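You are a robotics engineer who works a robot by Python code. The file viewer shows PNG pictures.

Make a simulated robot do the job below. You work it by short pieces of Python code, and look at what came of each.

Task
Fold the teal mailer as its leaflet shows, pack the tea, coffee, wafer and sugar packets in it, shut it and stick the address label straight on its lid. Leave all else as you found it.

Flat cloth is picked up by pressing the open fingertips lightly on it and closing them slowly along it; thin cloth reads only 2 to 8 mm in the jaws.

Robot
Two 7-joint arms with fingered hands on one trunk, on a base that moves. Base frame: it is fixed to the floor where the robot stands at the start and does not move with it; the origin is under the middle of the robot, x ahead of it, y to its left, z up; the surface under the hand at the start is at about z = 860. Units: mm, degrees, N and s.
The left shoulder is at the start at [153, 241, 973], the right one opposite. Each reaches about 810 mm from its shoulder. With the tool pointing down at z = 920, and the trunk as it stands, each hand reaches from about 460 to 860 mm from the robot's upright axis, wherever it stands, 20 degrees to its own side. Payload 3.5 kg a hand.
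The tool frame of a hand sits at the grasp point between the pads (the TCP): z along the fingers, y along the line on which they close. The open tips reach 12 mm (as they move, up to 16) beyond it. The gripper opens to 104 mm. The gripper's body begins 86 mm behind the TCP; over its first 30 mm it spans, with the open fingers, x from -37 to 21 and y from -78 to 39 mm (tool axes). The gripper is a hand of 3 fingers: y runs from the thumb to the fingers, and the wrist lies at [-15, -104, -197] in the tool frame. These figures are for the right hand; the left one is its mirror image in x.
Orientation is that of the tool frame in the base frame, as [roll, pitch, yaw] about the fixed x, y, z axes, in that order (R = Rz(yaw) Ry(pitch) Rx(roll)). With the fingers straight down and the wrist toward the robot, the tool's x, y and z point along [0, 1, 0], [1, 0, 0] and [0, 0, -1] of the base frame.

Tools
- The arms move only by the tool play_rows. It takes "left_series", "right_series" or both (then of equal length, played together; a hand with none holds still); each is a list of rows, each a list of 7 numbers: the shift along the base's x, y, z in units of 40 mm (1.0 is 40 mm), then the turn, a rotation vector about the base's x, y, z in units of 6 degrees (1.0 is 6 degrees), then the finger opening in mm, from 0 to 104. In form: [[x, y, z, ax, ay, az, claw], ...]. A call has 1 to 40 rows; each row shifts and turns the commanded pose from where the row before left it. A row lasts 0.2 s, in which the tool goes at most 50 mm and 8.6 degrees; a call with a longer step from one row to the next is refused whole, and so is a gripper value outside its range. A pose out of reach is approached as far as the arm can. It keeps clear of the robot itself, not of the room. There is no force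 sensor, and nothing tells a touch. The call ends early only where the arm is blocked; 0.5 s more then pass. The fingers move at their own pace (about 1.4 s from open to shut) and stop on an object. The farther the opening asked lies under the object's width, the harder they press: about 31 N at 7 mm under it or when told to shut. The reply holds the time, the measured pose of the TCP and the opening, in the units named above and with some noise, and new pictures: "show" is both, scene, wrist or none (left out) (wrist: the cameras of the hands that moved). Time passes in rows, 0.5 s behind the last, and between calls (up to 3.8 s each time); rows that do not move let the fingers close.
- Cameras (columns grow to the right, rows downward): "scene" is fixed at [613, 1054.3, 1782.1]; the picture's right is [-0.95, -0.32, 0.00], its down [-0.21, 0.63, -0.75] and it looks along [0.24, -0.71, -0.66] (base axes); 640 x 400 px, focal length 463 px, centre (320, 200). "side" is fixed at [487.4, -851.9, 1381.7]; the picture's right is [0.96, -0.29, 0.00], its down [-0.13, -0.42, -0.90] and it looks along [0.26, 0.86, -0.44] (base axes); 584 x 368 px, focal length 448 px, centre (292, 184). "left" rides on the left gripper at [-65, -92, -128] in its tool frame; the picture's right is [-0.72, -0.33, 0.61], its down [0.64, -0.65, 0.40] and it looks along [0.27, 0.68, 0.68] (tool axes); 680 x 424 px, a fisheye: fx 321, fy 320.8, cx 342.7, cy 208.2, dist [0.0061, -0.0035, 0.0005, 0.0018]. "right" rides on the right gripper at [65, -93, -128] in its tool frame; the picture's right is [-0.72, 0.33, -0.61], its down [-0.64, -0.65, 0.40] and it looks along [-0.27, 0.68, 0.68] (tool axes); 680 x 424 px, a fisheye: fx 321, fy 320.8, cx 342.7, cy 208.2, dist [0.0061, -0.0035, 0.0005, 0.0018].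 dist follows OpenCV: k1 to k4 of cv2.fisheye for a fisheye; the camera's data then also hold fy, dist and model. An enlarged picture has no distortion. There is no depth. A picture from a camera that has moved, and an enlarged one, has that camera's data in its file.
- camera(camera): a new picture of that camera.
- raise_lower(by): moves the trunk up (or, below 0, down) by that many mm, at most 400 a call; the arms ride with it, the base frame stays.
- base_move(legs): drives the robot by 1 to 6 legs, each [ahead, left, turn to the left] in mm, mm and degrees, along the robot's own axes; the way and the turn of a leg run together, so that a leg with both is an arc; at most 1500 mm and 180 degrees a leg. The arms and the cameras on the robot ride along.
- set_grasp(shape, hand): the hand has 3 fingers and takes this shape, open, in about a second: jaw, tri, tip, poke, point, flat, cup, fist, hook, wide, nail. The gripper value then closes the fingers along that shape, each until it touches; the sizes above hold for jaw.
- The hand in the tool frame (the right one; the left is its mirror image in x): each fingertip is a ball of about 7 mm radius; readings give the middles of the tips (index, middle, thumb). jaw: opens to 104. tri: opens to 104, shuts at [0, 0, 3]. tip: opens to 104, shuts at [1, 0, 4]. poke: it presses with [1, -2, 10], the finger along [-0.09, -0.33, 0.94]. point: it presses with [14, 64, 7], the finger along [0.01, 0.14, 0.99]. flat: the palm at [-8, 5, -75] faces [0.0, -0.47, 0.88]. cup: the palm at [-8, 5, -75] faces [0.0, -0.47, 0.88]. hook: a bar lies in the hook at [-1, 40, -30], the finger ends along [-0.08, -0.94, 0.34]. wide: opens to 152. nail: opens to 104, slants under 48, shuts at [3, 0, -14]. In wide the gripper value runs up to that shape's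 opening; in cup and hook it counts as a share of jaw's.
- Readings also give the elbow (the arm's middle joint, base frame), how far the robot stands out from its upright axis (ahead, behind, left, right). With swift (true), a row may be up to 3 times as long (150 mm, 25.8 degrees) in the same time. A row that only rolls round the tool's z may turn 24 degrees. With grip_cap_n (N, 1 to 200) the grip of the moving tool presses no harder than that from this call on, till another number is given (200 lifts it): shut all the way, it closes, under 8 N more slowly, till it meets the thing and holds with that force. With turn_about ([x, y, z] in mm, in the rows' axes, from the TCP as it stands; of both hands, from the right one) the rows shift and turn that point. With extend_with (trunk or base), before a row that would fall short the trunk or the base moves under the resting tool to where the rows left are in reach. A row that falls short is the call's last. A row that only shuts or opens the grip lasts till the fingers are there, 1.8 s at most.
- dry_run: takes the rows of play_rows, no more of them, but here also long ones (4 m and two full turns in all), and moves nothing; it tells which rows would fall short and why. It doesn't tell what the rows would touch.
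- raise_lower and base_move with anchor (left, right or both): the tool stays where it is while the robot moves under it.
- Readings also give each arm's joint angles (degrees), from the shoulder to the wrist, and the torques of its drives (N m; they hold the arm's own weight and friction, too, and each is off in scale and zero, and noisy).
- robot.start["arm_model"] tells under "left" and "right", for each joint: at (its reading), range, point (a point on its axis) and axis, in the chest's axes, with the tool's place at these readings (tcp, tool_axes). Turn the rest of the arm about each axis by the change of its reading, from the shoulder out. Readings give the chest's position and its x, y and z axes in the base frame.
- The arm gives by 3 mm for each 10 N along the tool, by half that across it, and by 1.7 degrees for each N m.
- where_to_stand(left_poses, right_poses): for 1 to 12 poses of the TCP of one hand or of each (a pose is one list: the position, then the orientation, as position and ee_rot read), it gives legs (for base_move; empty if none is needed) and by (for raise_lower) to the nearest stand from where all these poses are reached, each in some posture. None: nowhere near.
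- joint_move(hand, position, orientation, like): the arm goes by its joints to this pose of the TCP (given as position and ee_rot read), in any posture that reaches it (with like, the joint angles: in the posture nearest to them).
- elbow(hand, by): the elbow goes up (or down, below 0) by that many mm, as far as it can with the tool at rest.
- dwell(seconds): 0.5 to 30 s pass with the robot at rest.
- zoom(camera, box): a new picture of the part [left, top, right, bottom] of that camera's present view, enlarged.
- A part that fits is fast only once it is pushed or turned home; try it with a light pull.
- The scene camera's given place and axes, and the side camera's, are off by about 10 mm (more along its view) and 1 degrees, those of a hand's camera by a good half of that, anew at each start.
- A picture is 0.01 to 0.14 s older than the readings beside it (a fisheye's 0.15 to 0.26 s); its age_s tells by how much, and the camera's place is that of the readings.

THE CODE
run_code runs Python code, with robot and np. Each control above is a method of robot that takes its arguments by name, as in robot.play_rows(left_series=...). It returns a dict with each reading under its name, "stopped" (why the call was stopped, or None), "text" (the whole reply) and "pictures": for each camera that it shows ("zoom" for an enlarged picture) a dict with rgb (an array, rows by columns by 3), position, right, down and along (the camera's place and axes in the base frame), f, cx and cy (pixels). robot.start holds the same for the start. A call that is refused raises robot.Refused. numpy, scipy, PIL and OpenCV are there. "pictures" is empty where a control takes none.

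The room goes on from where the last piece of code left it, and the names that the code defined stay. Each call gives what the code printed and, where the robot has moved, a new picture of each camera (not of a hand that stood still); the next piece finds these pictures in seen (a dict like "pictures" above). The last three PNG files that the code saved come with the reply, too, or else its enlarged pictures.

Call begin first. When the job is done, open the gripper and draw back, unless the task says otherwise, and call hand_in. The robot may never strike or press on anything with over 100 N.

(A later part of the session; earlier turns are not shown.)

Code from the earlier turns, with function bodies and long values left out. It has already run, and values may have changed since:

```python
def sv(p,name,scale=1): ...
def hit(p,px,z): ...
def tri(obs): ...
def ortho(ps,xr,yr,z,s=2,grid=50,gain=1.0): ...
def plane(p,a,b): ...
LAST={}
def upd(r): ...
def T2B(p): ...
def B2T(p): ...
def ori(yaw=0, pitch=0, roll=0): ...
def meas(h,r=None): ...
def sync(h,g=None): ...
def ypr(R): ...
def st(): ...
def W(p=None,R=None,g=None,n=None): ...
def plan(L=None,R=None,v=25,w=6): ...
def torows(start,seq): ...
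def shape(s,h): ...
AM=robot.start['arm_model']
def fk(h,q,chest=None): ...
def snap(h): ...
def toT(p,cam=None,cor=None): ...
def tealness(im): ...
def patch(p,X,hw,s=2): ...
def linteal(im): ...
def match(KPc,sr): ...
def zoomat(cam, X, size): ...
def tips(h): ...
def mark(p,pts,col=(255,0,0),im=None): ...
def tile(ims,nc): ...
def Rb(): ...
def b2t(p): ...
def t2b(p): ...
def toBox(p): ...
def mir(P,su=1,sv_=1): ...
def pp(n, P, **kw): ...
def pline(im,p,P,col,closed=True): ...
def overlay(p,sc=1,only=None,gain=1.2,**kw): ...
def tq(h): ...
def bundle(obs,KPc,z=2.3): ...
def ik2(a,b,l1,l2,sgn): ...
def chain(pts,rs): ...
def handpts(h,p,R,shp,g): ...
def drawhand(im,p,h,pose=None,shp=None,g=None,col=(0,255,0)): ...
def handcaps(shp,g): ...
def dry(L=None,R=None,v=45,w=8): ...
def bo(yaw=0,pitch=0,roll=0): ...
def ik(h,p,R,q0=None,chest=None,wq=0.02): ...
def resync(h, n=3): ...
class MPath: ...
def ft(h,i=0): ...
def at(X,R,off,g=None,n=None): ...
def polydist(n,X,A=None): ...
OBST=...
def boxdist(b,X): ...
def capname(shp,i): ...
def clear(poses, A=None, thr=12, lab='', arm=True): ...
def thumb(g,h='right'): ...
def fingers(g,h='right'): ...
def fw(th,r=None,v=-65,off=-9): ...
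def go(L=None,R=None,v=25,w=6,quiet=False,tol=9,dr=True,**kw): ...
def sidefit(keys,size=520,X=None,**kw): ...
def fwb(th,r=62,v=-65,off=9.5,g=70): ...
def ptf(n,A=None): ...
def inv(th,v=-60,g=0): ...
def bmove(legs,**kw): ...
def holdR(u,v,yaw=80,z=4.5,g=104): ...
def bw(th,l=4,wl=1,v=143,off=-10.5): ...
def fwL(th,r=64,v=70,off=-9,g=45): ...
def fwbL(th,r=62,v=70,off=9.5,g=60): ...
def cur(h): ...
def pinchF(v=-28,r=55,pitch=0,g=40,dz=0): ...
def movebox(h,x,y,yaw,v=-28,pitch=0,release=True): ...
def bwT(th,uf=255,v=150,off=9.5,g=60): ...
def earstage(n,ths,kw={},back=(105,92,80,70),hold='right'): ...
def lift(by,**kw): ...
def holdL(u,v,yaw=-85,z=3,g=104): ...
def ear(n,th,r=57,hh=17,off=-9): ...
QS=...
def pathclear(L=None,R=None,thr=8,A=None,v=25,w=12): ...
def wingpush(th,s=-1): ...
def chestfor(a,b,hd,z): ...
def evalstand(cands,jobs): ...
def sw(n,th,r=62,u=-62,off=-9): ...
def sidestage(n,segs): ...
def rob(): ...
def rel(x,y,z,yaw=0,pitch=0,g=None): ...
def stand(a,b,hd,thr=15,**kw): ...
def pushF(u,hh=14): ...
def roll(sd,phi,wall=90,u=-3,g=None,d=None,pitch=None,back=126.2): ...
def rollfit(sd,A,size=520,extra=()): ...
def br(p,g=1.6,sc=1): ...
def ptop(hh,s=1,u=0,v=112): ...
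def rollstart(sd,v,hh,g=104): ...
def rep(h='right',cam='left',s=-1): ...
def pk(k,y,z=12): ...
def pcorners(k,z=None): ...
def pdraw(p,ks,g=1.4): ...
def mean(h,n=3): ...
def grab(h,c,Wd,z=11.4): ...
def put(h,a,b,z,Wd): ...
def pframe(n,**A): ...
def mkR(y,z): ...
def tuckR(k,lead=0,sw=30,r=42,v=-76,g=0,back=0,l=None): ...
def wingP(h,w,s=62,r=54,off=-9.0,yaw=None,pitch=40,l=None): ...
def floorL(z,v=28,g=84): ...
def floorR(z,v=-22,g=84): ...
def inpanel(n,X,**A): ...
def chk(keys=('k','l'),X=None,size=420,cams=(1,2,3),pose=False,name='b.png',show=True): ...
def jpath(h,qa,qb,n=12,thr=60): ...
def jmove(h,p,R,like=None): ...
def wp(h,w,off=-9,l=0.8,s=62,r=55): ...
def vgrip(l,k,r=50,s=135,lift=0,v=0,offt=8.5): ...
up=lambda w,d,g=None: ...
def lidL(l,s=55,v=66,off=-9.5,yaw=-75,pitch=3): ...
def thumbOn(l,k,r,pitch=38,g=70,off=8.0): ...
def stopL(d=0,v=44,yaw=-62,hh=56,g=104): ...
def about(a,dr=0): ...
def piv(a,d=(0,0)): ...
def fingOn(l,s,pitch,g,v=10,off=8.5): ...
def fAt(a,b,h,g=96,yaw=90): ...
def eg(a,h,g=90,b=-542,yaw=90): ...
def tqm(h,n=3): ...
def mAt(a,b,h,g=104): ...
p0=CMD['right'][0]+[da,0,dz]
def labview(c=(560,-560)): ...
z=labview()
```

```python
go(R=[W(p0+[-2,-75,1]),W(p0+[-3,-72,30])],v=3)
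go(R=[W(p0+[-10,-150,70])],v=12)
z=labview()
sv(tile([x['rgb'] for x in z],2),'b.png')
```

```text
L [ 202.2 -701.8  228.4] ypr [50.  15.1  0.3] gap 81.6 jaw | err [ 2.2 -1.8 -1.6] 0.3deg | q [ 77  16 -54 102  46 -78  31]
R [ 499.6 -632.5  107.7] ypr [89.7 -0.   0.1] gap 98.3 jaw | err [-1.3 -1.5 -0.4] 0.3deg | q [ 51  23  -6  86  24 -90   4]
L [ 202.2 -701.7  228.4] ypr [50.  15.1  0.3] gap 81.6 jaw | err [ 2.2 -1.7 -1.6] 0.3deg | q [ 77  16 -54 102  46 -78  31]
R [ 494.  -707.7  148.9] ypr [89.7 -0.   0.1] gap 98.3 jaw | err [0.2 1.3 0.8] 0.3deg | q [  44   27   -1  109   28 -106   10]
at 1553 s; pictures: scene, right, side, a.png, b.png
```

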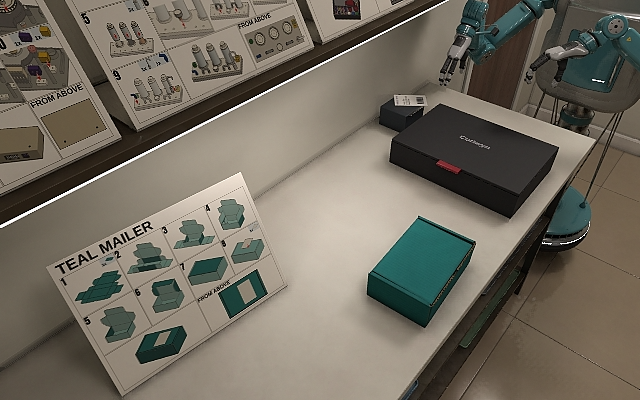

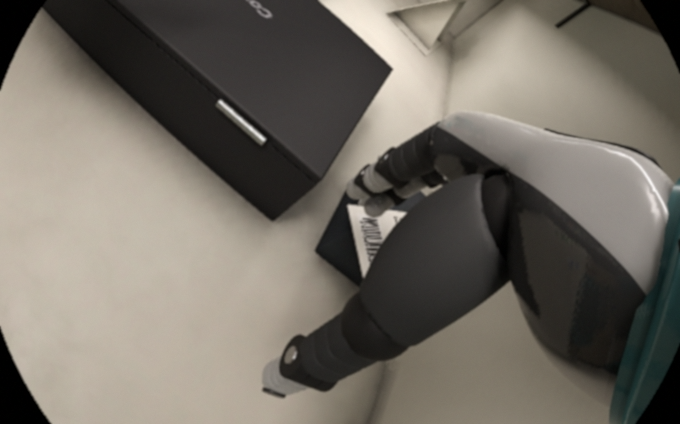

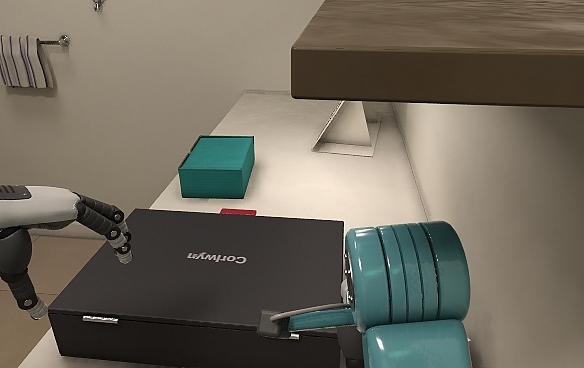

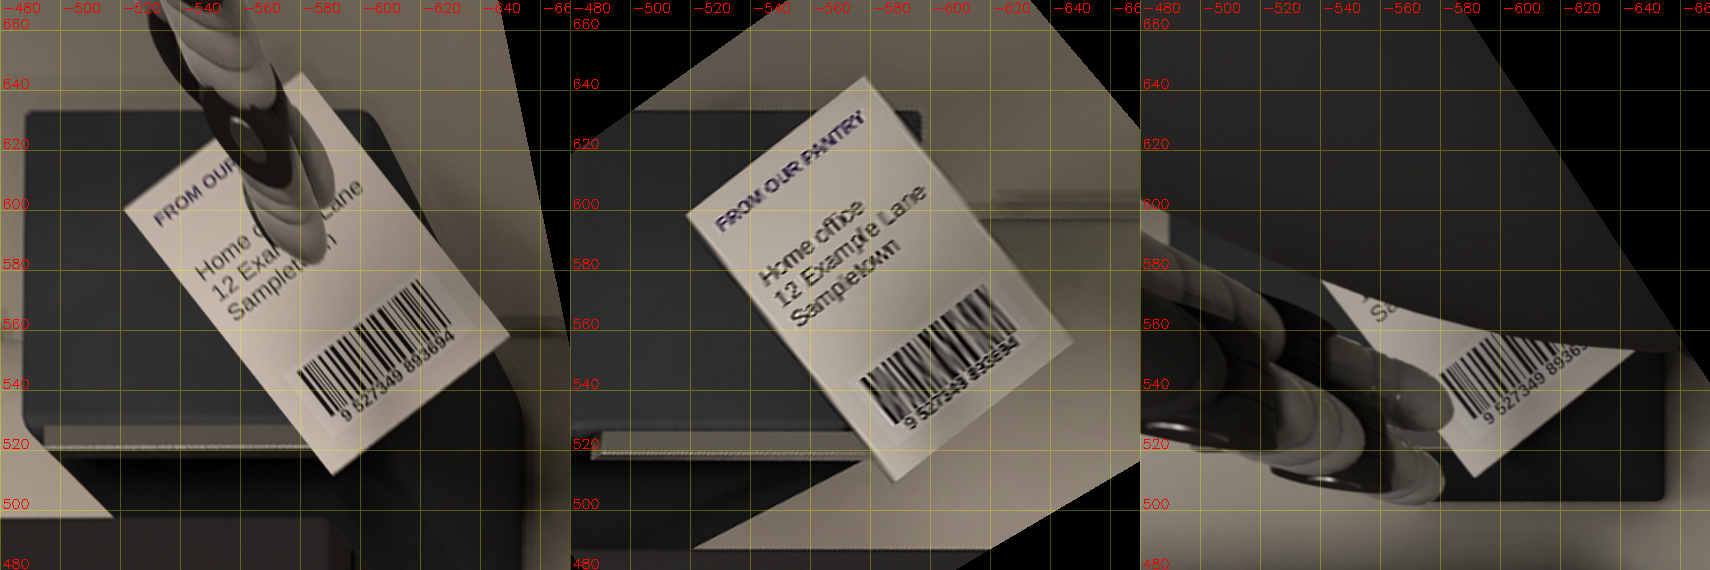

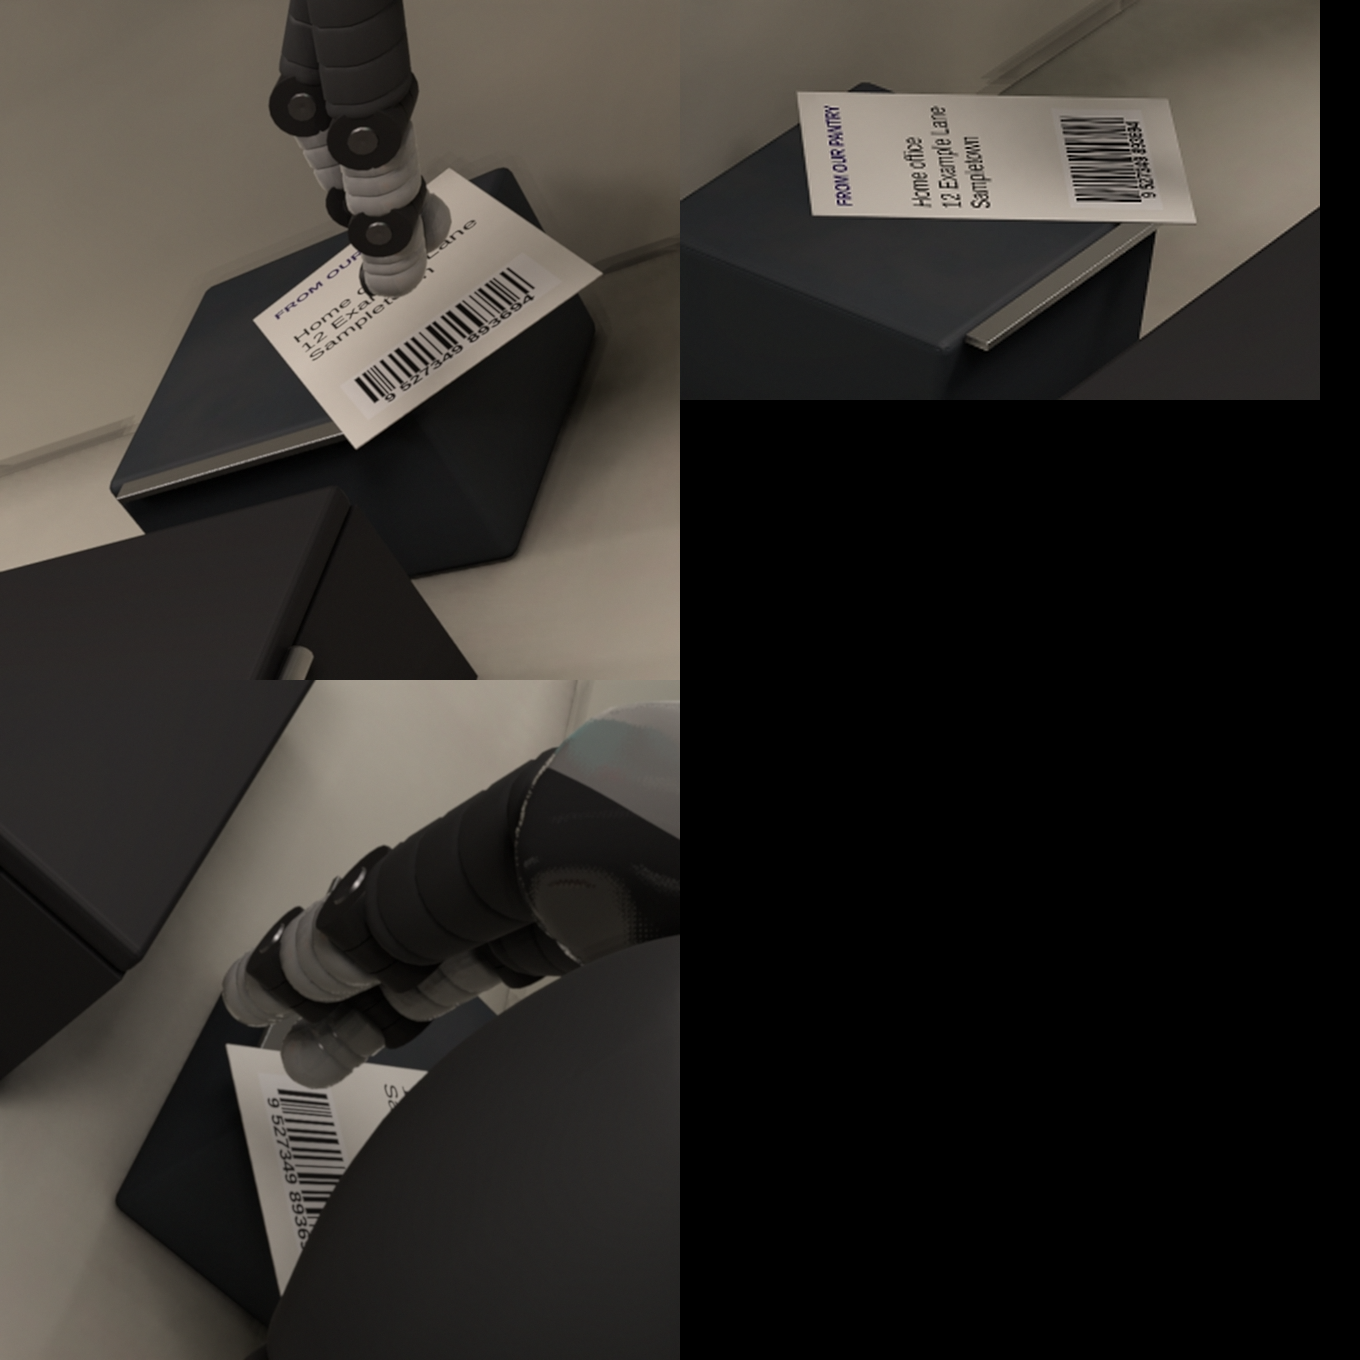

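```python
LC=np.array([578.3,-584.3,75.5]);LTH=38.1
def lab(s,t,dh=0):
    e=np.array([np.cos(np.radians(LTH)),np.sin(np.radians(LTH)),0]);l=np.array([-e[1],e[0],0])
    return LC+e*(s-56.3)+l*t+[0,0,dh]
print(lab(17,-7))
print(OBST)
for yaw,pitch in [(40,66),(40,70),(42,72)]:
    R=ori(yaw,pitch)
    ws=[at(lab(-40,-7,-14),R,thumb(30),30),at(lab(17,-7,-13),R,thumb(30),30),at(lab(17,-7,15),R,thumb(0),0)]
    print(yaw,pitch,[w['p'] for w in ws])
    for w in ws:
        QS.clear();clear({'right':(w['p'],w['R'],'jaw',w['g']),'left':cur('left')},thr=30)
    q,e=ik('right',ws[1]['p'],R);print(q,e)
```

```text
[ 551.7 -614.1   75.5]
{'table': (array([  13., -900.,  -40.]), array([690., 900.,   0.])), 'case': (array([  68., -612.,    0.]), array([ 478., -316.,   91.])), 'knob': (array([ 232., -320.,   70.]), array([ 312., -300.,   90.])), 'leaflet': (array([360., 262.,   0.]), array([620., 760.,  60.])), 'shelf': (array([ 430., -800.,  450.]), array([700., 900., 900.])), 'leaf2': (array([390., 255.,  60.]), array([620., 760., 160.])), 'leaf3': (array([430., 250., 160.]), array([620., 760., 290.])), 'wall': (array([  665., -2500.,  -860.]), array([ 900., 1500., 1500.])), 'disp': (array([ 520., -600.,    0.]), array([ 655., -485.,   75.])), 'stack': (array([105., -38.,   0.]), array([165.,  93.,  54.]))}
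40 66 [array([ 512. , -644.9,   83.5]), array([ 556.9, -609.7,   84.5]), array([ 552.6, -613.3,   98.2])]
 R-table:wr=26,fore=23
 R-table:wr=27,fore=24 | R-disp:I3=20,M3=22,T2=17,T3=6
 R-disp:I2=28,I3=20,M3=25,T2=23,T3=14
[ 42.9  27.3 -50.2  74.3 -60.4 -83.6  98.4] 0.03494463250643332
40 70 [array([ 510.9, -645.9,   83.9]), array([ 555.7, -610.7,   84.9]), array([ 552.2, -613.6,   98.2])]
 R-table:wr=14,cam=22,fore=8
 R-table:wr=15,cam=23,fore=9 | R-disp:I3=22,M3=24,T2=17,T3=6
 R-table:wr=28,fore=23 | R-disp:I2=29,I3=21,M3=26,T2=22,T3=14
[ 44.1  27.3 -54.1  71.1 -62.9 -85.7 102.3] 0.03652182531659295
42 72 [array([ 510.1, -646.2,   84.1]), array([ 555. , -611.1,   85.1]), array([ 552. , -613.8,   98.3])]
 R-table:wr=6,cam=17,fore=1
 R-table:wr=7,cam=18,fore=2 | R-disp:I3=22,M3=24,T2=18,T3=6
 R-table:wr=20,fore=15 | R-disp:I2=29,I3=21,M3=26,T2=22,T3=14
[ 43.8  28.4 -55.5  71.1 -64.5 -85.1 104.7] 0.037556094734995125
at 1553 s; pictures: none, as the robot has not moved
```

```python
print(np.array(AM['right']['range']).T)
RP=ori(40,66)
pre=at(lab(-40,-7,-14),RP,thumb(30),30)
wp=[W([480,-700,175],ori(65,30),60),W(pre['p']+[-8,-15,70],RP,30),pre,at(lab(17,-7,-13),RP,thumb(30),30)]
pathclear(R=wp,thr=20)
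print(dry(R=wp) if 'dry' in globals() else '')
q,e=ik('right',pre['p'],RP);print(fk('right',q)[2].round())
```

```text
[[ -66.  -23. -147.    2. -164. -115. -172.]
 [ 170.  147.  147.  144.  164.  115.  172.]]
12 R-disp:T3=18
13 R-disp:T2=17,T3=6
every row is in reach
right fingertips at the last pose, as now bent (base frame): [[774.0, -469.0, 997.0], [779.0, -485.0, 997.0], [727.0, -489.0, 889.0]]
None
[[  336. -1182.   338.]
 [  403. -1182.   338.]
 [  443. -1140.   269.]
 [  517. -1021.   108.]
 [  474.  -943.    81.]
 [  351.  -800.    68.]
 [  392.  -765.    81.]]
at 1553 s; pictures: scene, side
```

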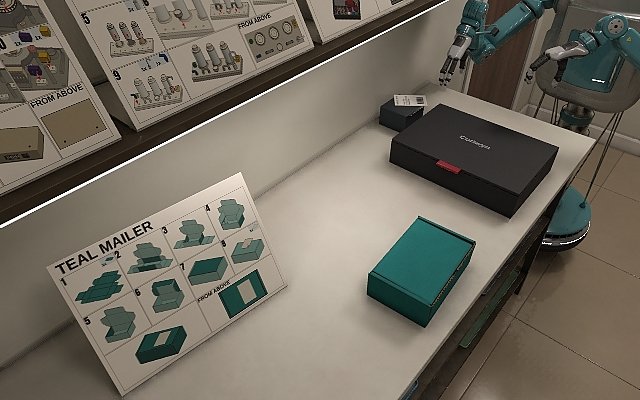

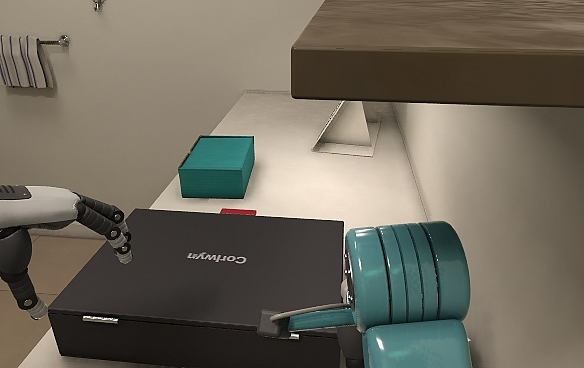

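```python
go(R=wp[:2],v=14,w=5)
print(B2T(LAST['right_elbow']) if 'right_elbow' in LAST else [k for k in LAST])
```

```text
L [ 202.3 -701.8  228.5] ypr [50.  15.1  0.3] gap 81.6 jaw | err [ 2.3 -1.8 -1.5] 0.3deg | q [ 77  16 -54 102  46 -78  31]
R [ 502.7 -660.8  153.4] ypr [40. 66. -0.] gap 31.7 jaw | err [-1.3 -0.9 -0.1] 0.0deg | q [ 28  15 -27  98 -76 -76  73]
[  467.5 -1057.3    70.5]
at 1557 s; pictures: scene, right, side
```

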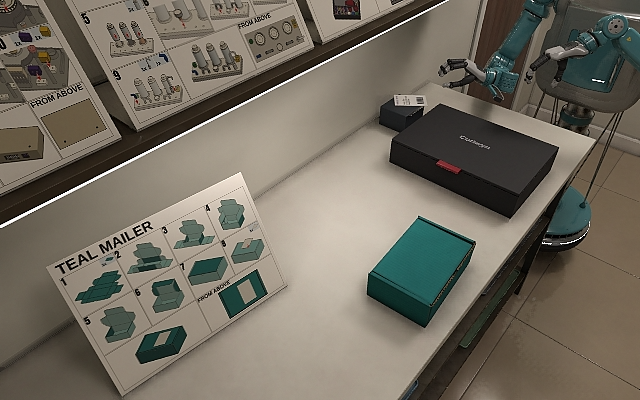

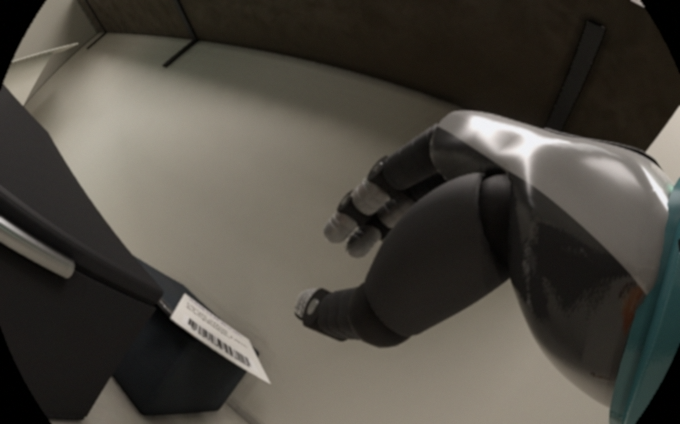

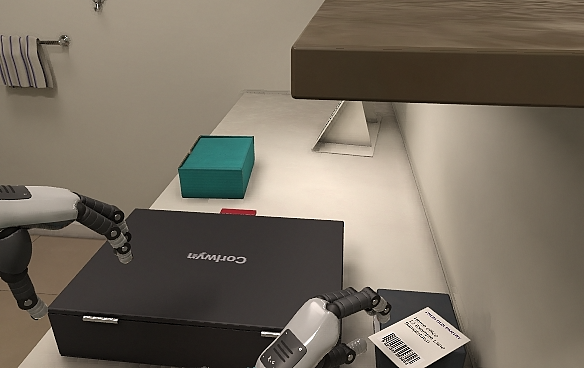

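```python
lift(70,anchor='both');st();print(B2T(LAST['right_elbow']))
pathclear(R=wp[2:],thr=25)
```

```text
trunk None [  161.7 -1218.1   412.7]
L [ 201.8 -701.1  226.7] ypr [50.  15.1  0.2] gap 81.6 jaw | err [ 1.8 -1.1 -3.3] 0.2deg | q [ 68  17 -60  98  41 -67  30]
R [ 503.1 -660.2  152.6] ypr [40.1 65.8  0.1] gap 31.0 jaw | err [-0.9 -0.3 -0.9] 0.2deg | q [ 26  13 -30  82 -80 -76  89]
[  459.1 -1068.2   143.1]
2 R-table:fore=23
3 R-table:fore=24
4 R-table:fore=24 | R-disp:I3=21,T3=18
5 R-table:fore=24 | R-disp:I3=20,M3=22,T2=17,T3=6
at 1559 s; pictures: scene, side
```

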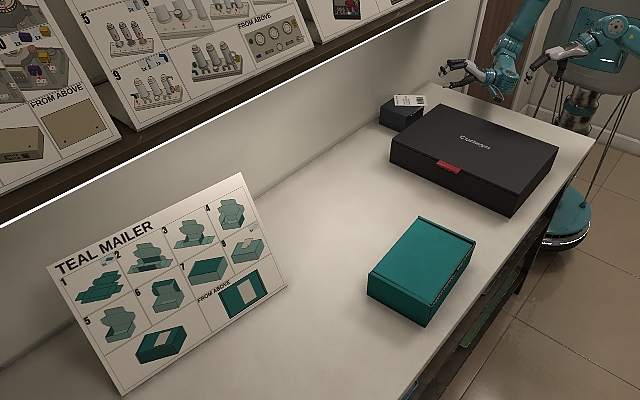

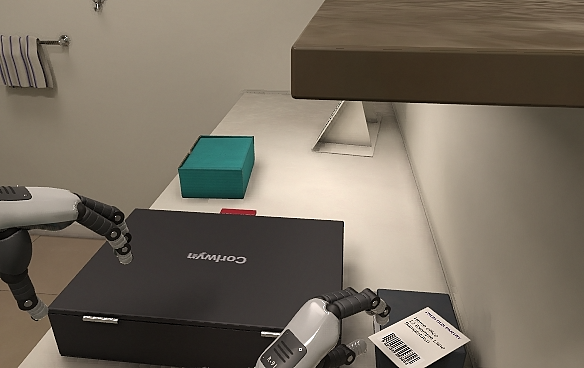

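```python
go(R=[pre],v=8)
print(tips('right'),B2T(LAST['right_elbow']))
X=lab(0,-7)
z=[zoomat('left',X,200),zoomat('scene',X,200),zoomat('right',X,170),zoomat('side',X+[0,0,30],220)]
sv(tile([x['rgb'] for x in z],2),'b.png')
```

```text
L [ 202.2 -702.2  229.6] ypr [50.  15.1  0.3] gap 81.6 jaw | err [ 2.2 -2.2 -0.4] 0.3deg | q [ 68  17 -60  98  41 -68  30]
R [ 512.2 -645.3   82.6] ypr [40.1 65.8  0.1] gap 31.0 jaw | err [ 0.2 -0.5 -0.9] 0.2deg | q [ 30  10 -33  61 -85 -75 106]
[[ 517.7 -631.6  101. ]
 [ 528.4 -645.6  101. ]
 [ 506.9 -649.4   61.1]] [  442.7 -1052.3   148.1]
at 1561 s; pictures: scene, right, side, b.png
```

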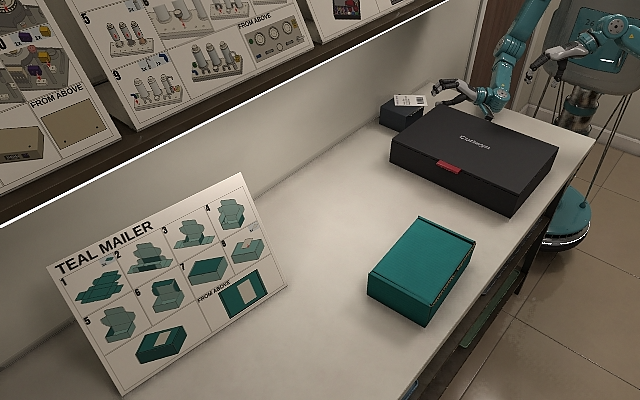

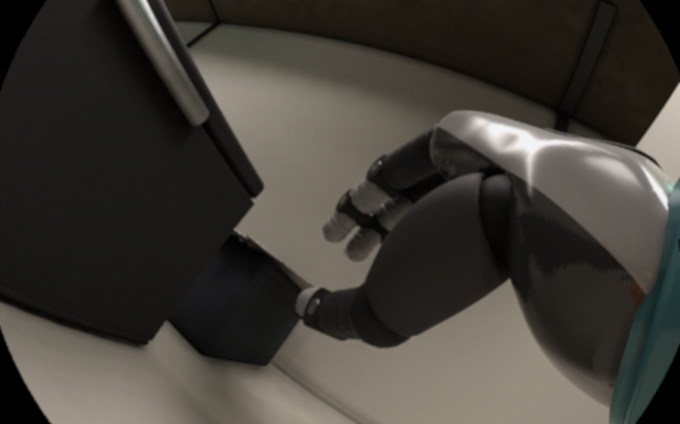

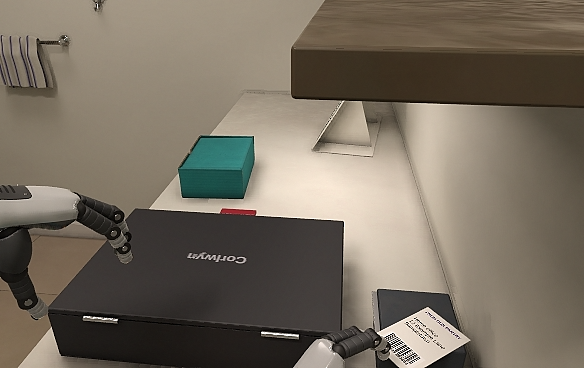

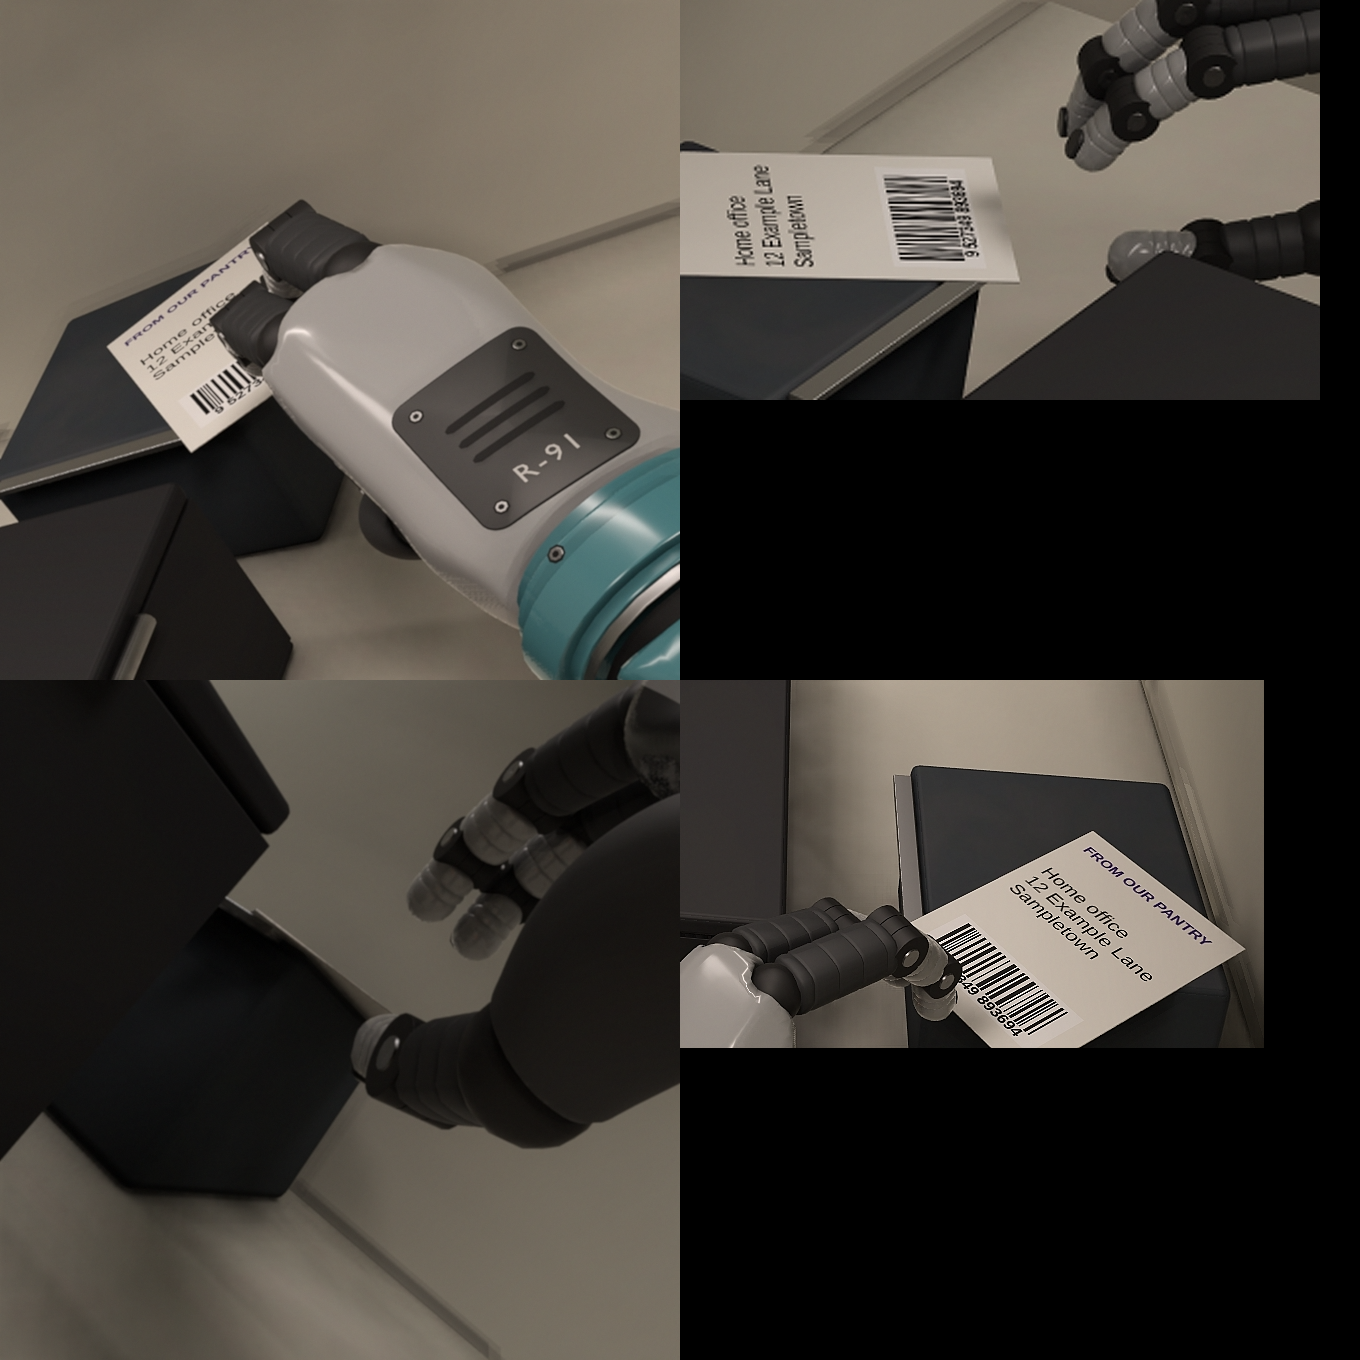

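```python
go(R=[at(lab(-15,-8,-16),RP,thumb(30),30),at(lab(18,-9,-16),RP,thumb(30),30)],v=5)
print(tips('right'),B2T(LAST['right_elbow']))
def lv(X=None):
    X=lab(20,-7) if X is None else X
    z=[zoomat('left',X,200),zoomat('scene',X,180),zoomat('right',X,150),zoomat('side',X+[0,20,30],220)]
    sv(tile([x['rgb'] for x in z],2),'b.png');return z
z=lv()
```

```text
L [ 202.2 -702.3  229.7] ypr [50.  15.1  0.3] gap 81.6 jaw | err [ 2.2 -2.3 -0.3] 0.3deg | q [ 68  17 -60  98  41 -68  30]
R [ 559.6 -609.7   80.7] ypr [40.1 65.8  0.1] gap 31.0 jaw | err [ 0.7  1.  -0.8] 0.2deg | q [ 38  11 -32  47 -84 -70 114]
[[ 565.1 -596.    99.1]
 [ 575.8 -609.9   99.1]
 [ 554.3 -613.7   59.2]] [  450.4 -1017.6   172.1]
at 1565 s; pictures: scene, right, side, b.png
```

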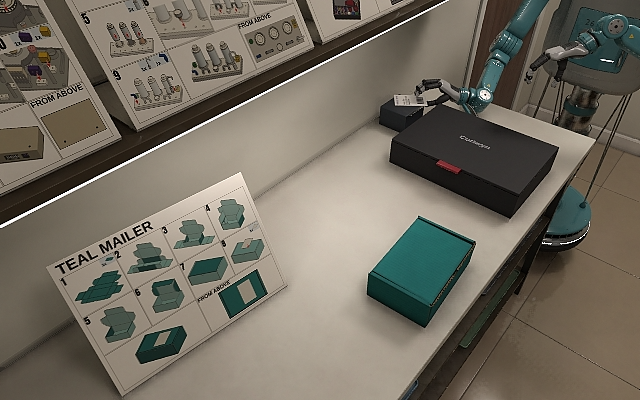

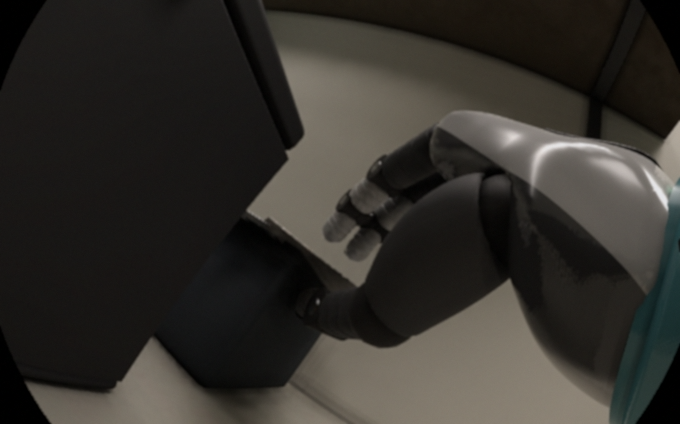

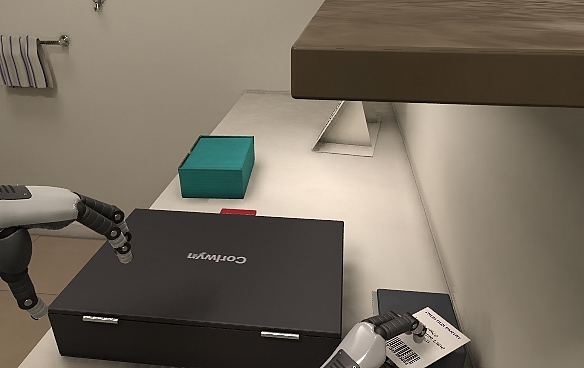

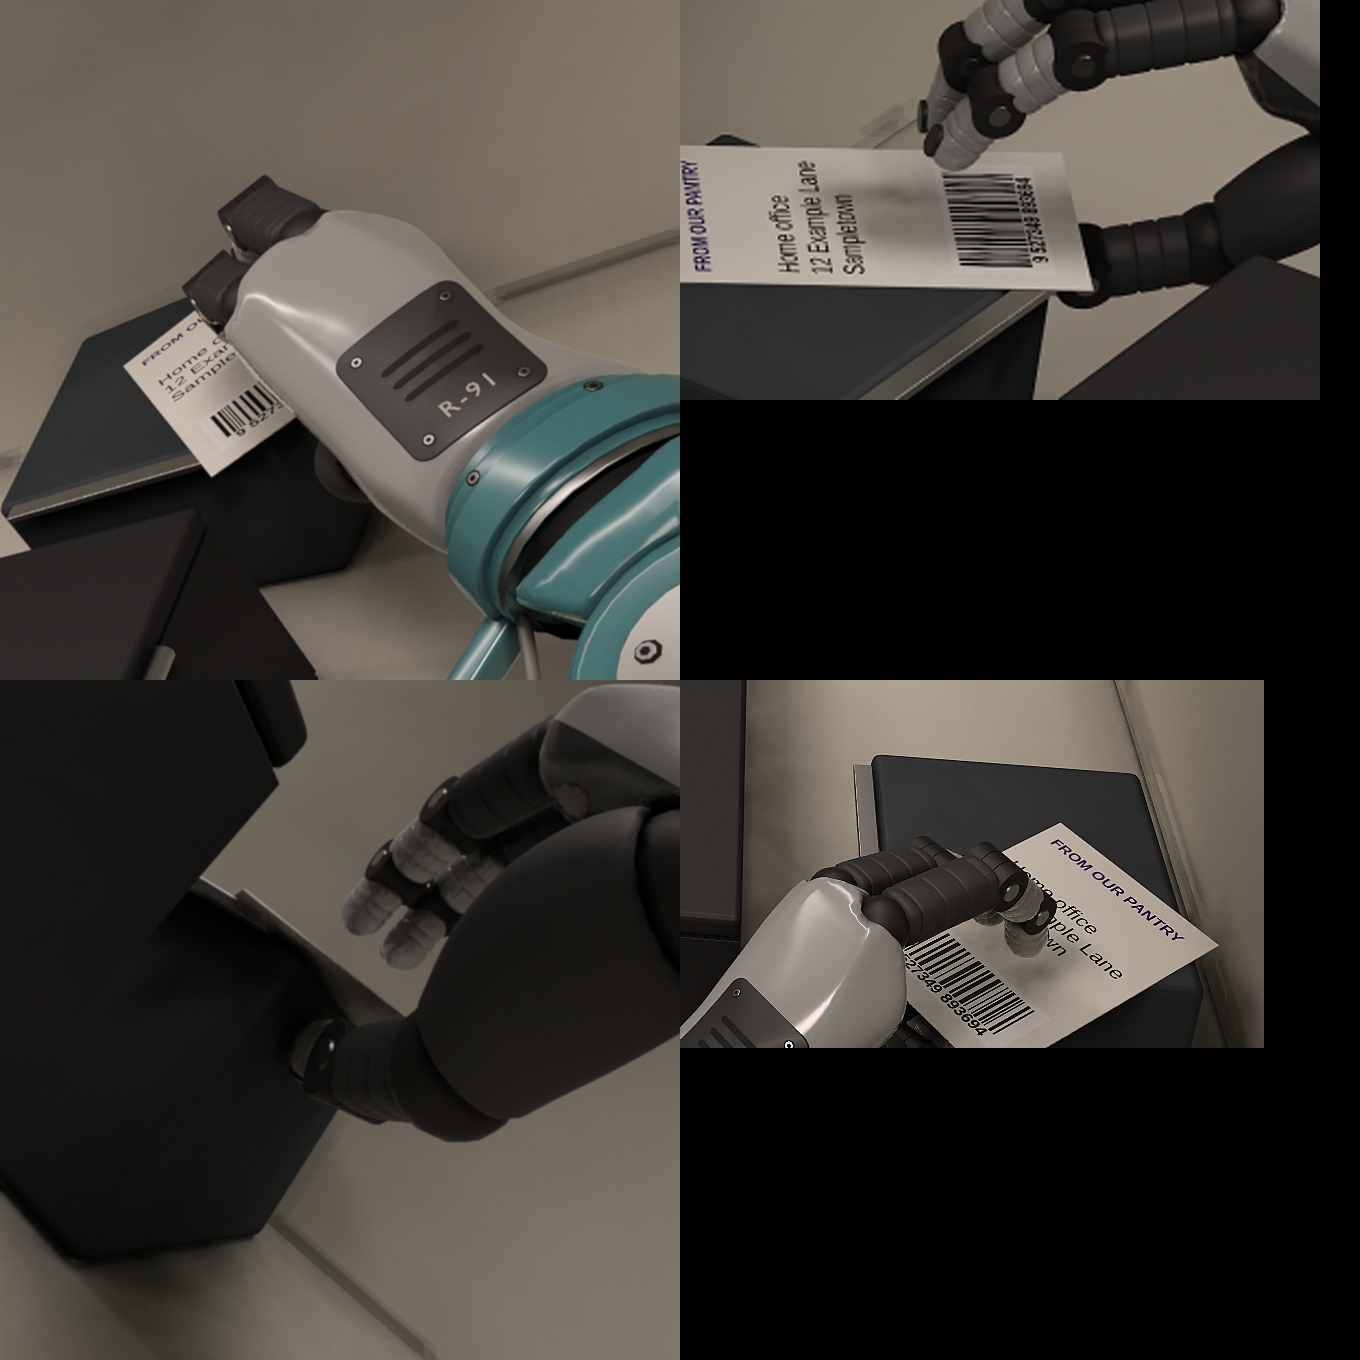

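```python
go(R=[at(lab(18,-9,-10),RP,thumb(14),14,n=5)],v=3)
go(R=[at(lab(19,-8.5,8),ori(39,70),thumb(14),14,n=10)],v=3)
print(tips('right'),B2T(LAST['right_elbow']))
z=lv()
```

```text
L [ 202.2 -702.3  229.6] ypr [50.  15.1  0.3] gap 81.6 jaw | err [ 2.2 -2.3 -0.4] 0.3deg | q [ 68  17 -60  98  41 -68  30]
R [ 556.9 -612.8   79.6] ypr [40.1 65.8  0.1] gap 13.1 jaw | err [ 0.2 -0.3 -0.3] 0.2deg | q [ 37  12 -32  48 -84 -70 113]
L [ 202.2 -702.2  229.6] ypr [50.  15.1  0.3] gap 81.6 jaw | err [ 2.2 -2.2 -0.4] 0.3deg | q [ 68  17 -60  98  41 -68  30]
R [ 555.8 -611.7   97.8] ypr [39.3 69.8  0.2] gap 12.8 jaw | err [-0.5  0.5 -0.3] 0.4deg | q [ 38  11 -33  47 -87 -73 114]
[[ 559.2 -602.   108.9]
 [ 569.5 -615.   109.2]
 [ 553.6 -613.3   82.5]] [  447.1 -1018.    174.7]
at 1570 s; pictures: scene, right, side, b.png
```

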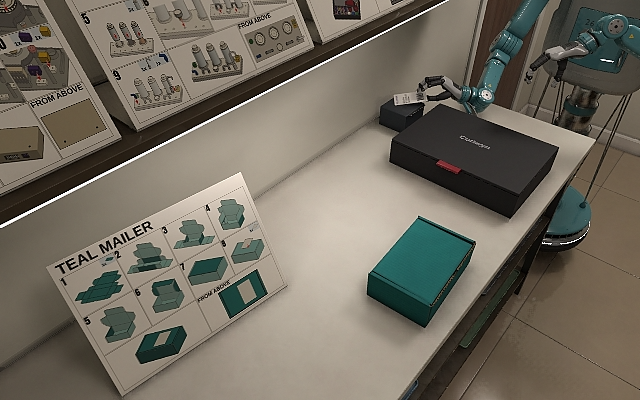

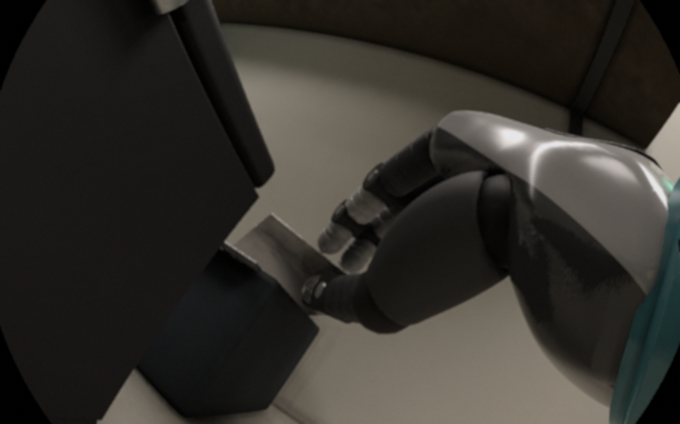

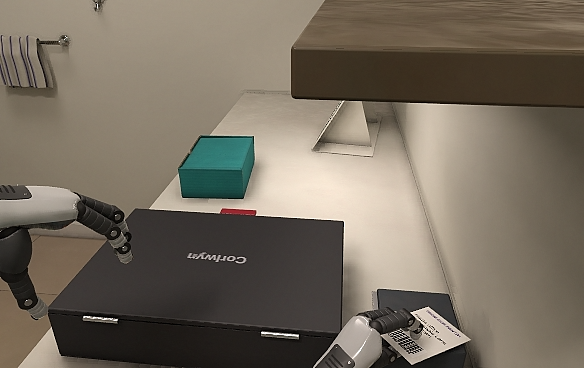

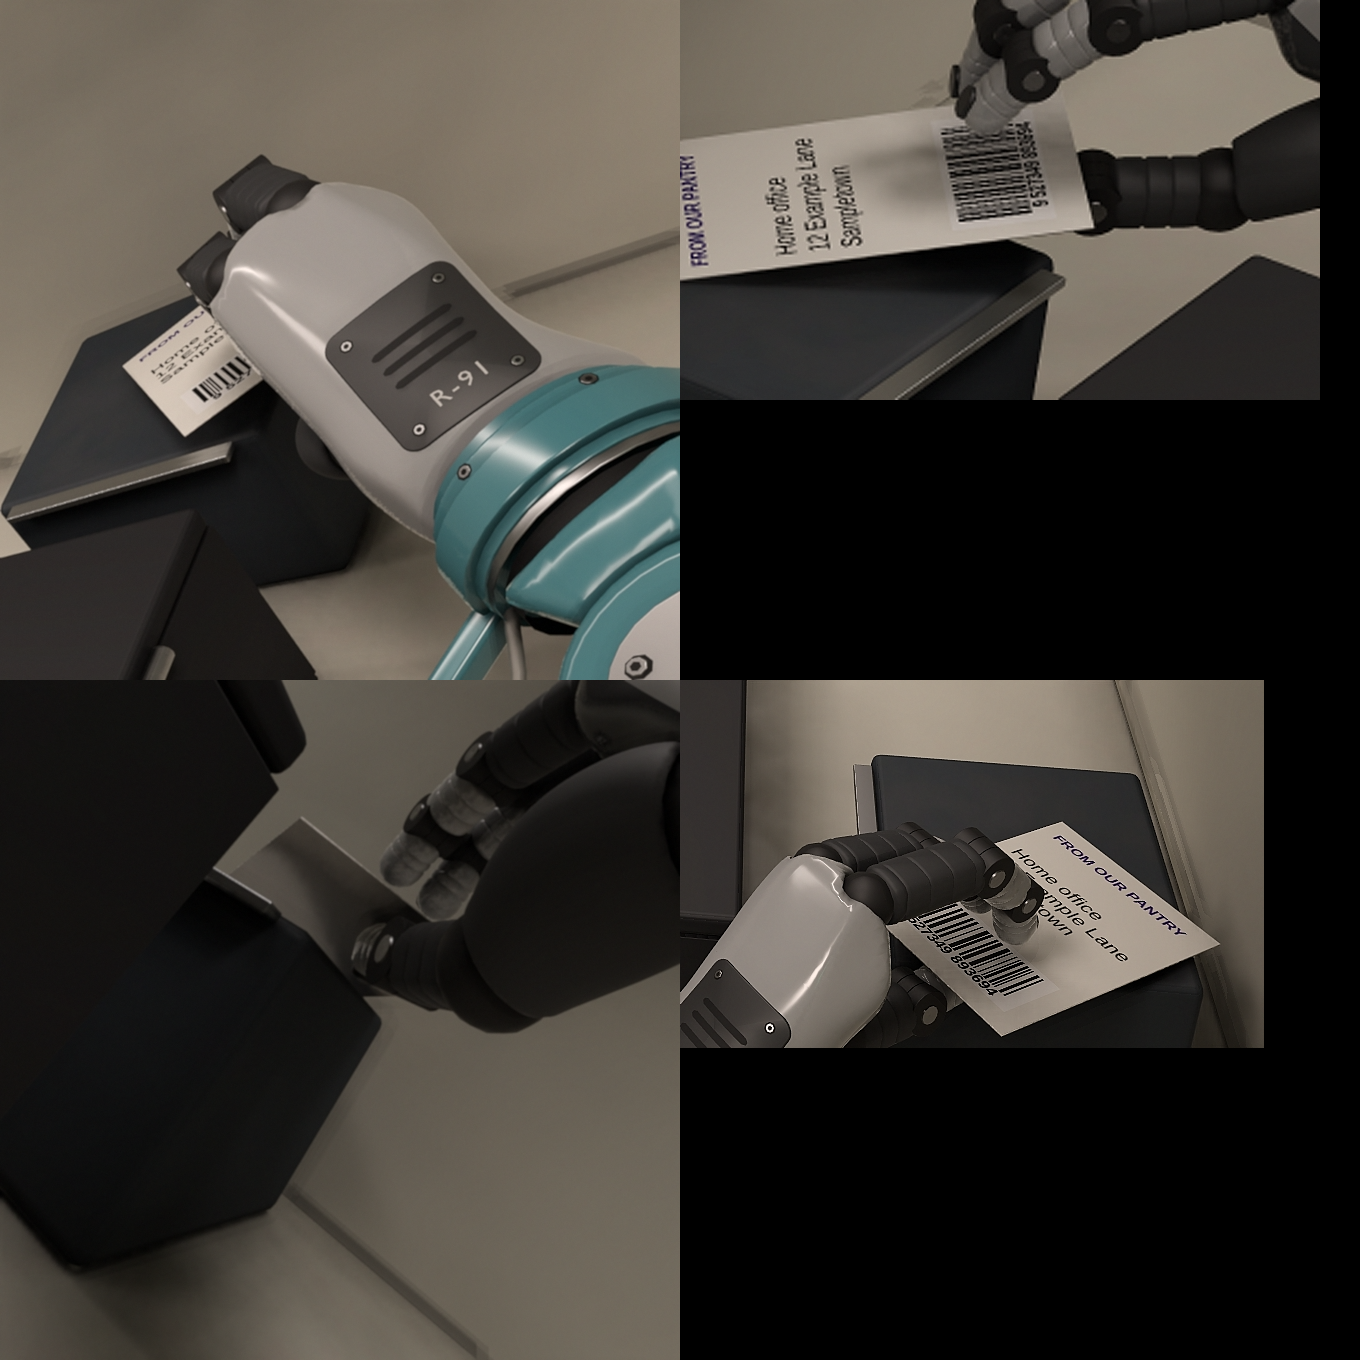

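```python
RP=ori(39,72)
go(R=[at(lab(20,-8.5,21),RP,thumb(12),12,n=8)],v=3)
print(tips('right'))
go(R=[at(lab(20,-8.5,21),RP,thumb(0),0,n=10),W(n=4)],v=3,grip_cap_n=12)
print(tips('right'))
z=lv()
```

```text
L [ 202.2 -702.3  229.6] ypr [50.  15.1  0.3] gap 81.6 jaw | err [ 2.2 -2.3 -0.4] 0.3deg | q [ 68  17 -60  98  41 -68  30]
R [ 555.9 -611.4  109.6] ypr [39.2 71.9  0.3] gap 12.7 jaw | err [-0.6  0.7 -0.6] 0.4deg | q [ 38  12 -33  48 -88 -74 114]
[[ 558.6 -601.5  120.1]
 [ 569.2 -614.9  121.3]
 [ 554.1 -612.6   94.2]]
L [ 202.2 -702.3  229.6] ypr [50.  15.1  0.3] gap 81.6 jaw | err [ 2.2 -2.3 -0.4] 0.3deg | q [ 68  17 -60  98  41 -68  30]
R [ 554.5 -612.9  104.2] ypr [39.2 71.9  0.3] gap 0.0 jaw | err [-0.8  0.2 -0.1] 0.4deg | q [ 38  11 -34  46 -89 -74 116]
[[ 554.5 -605.3  109.3]
 [ 564.3 -618.6  108. ]
 [ 554.8 -612.6   98.5]]
at 1576 s; pictures: scene, right, side, b.png
```

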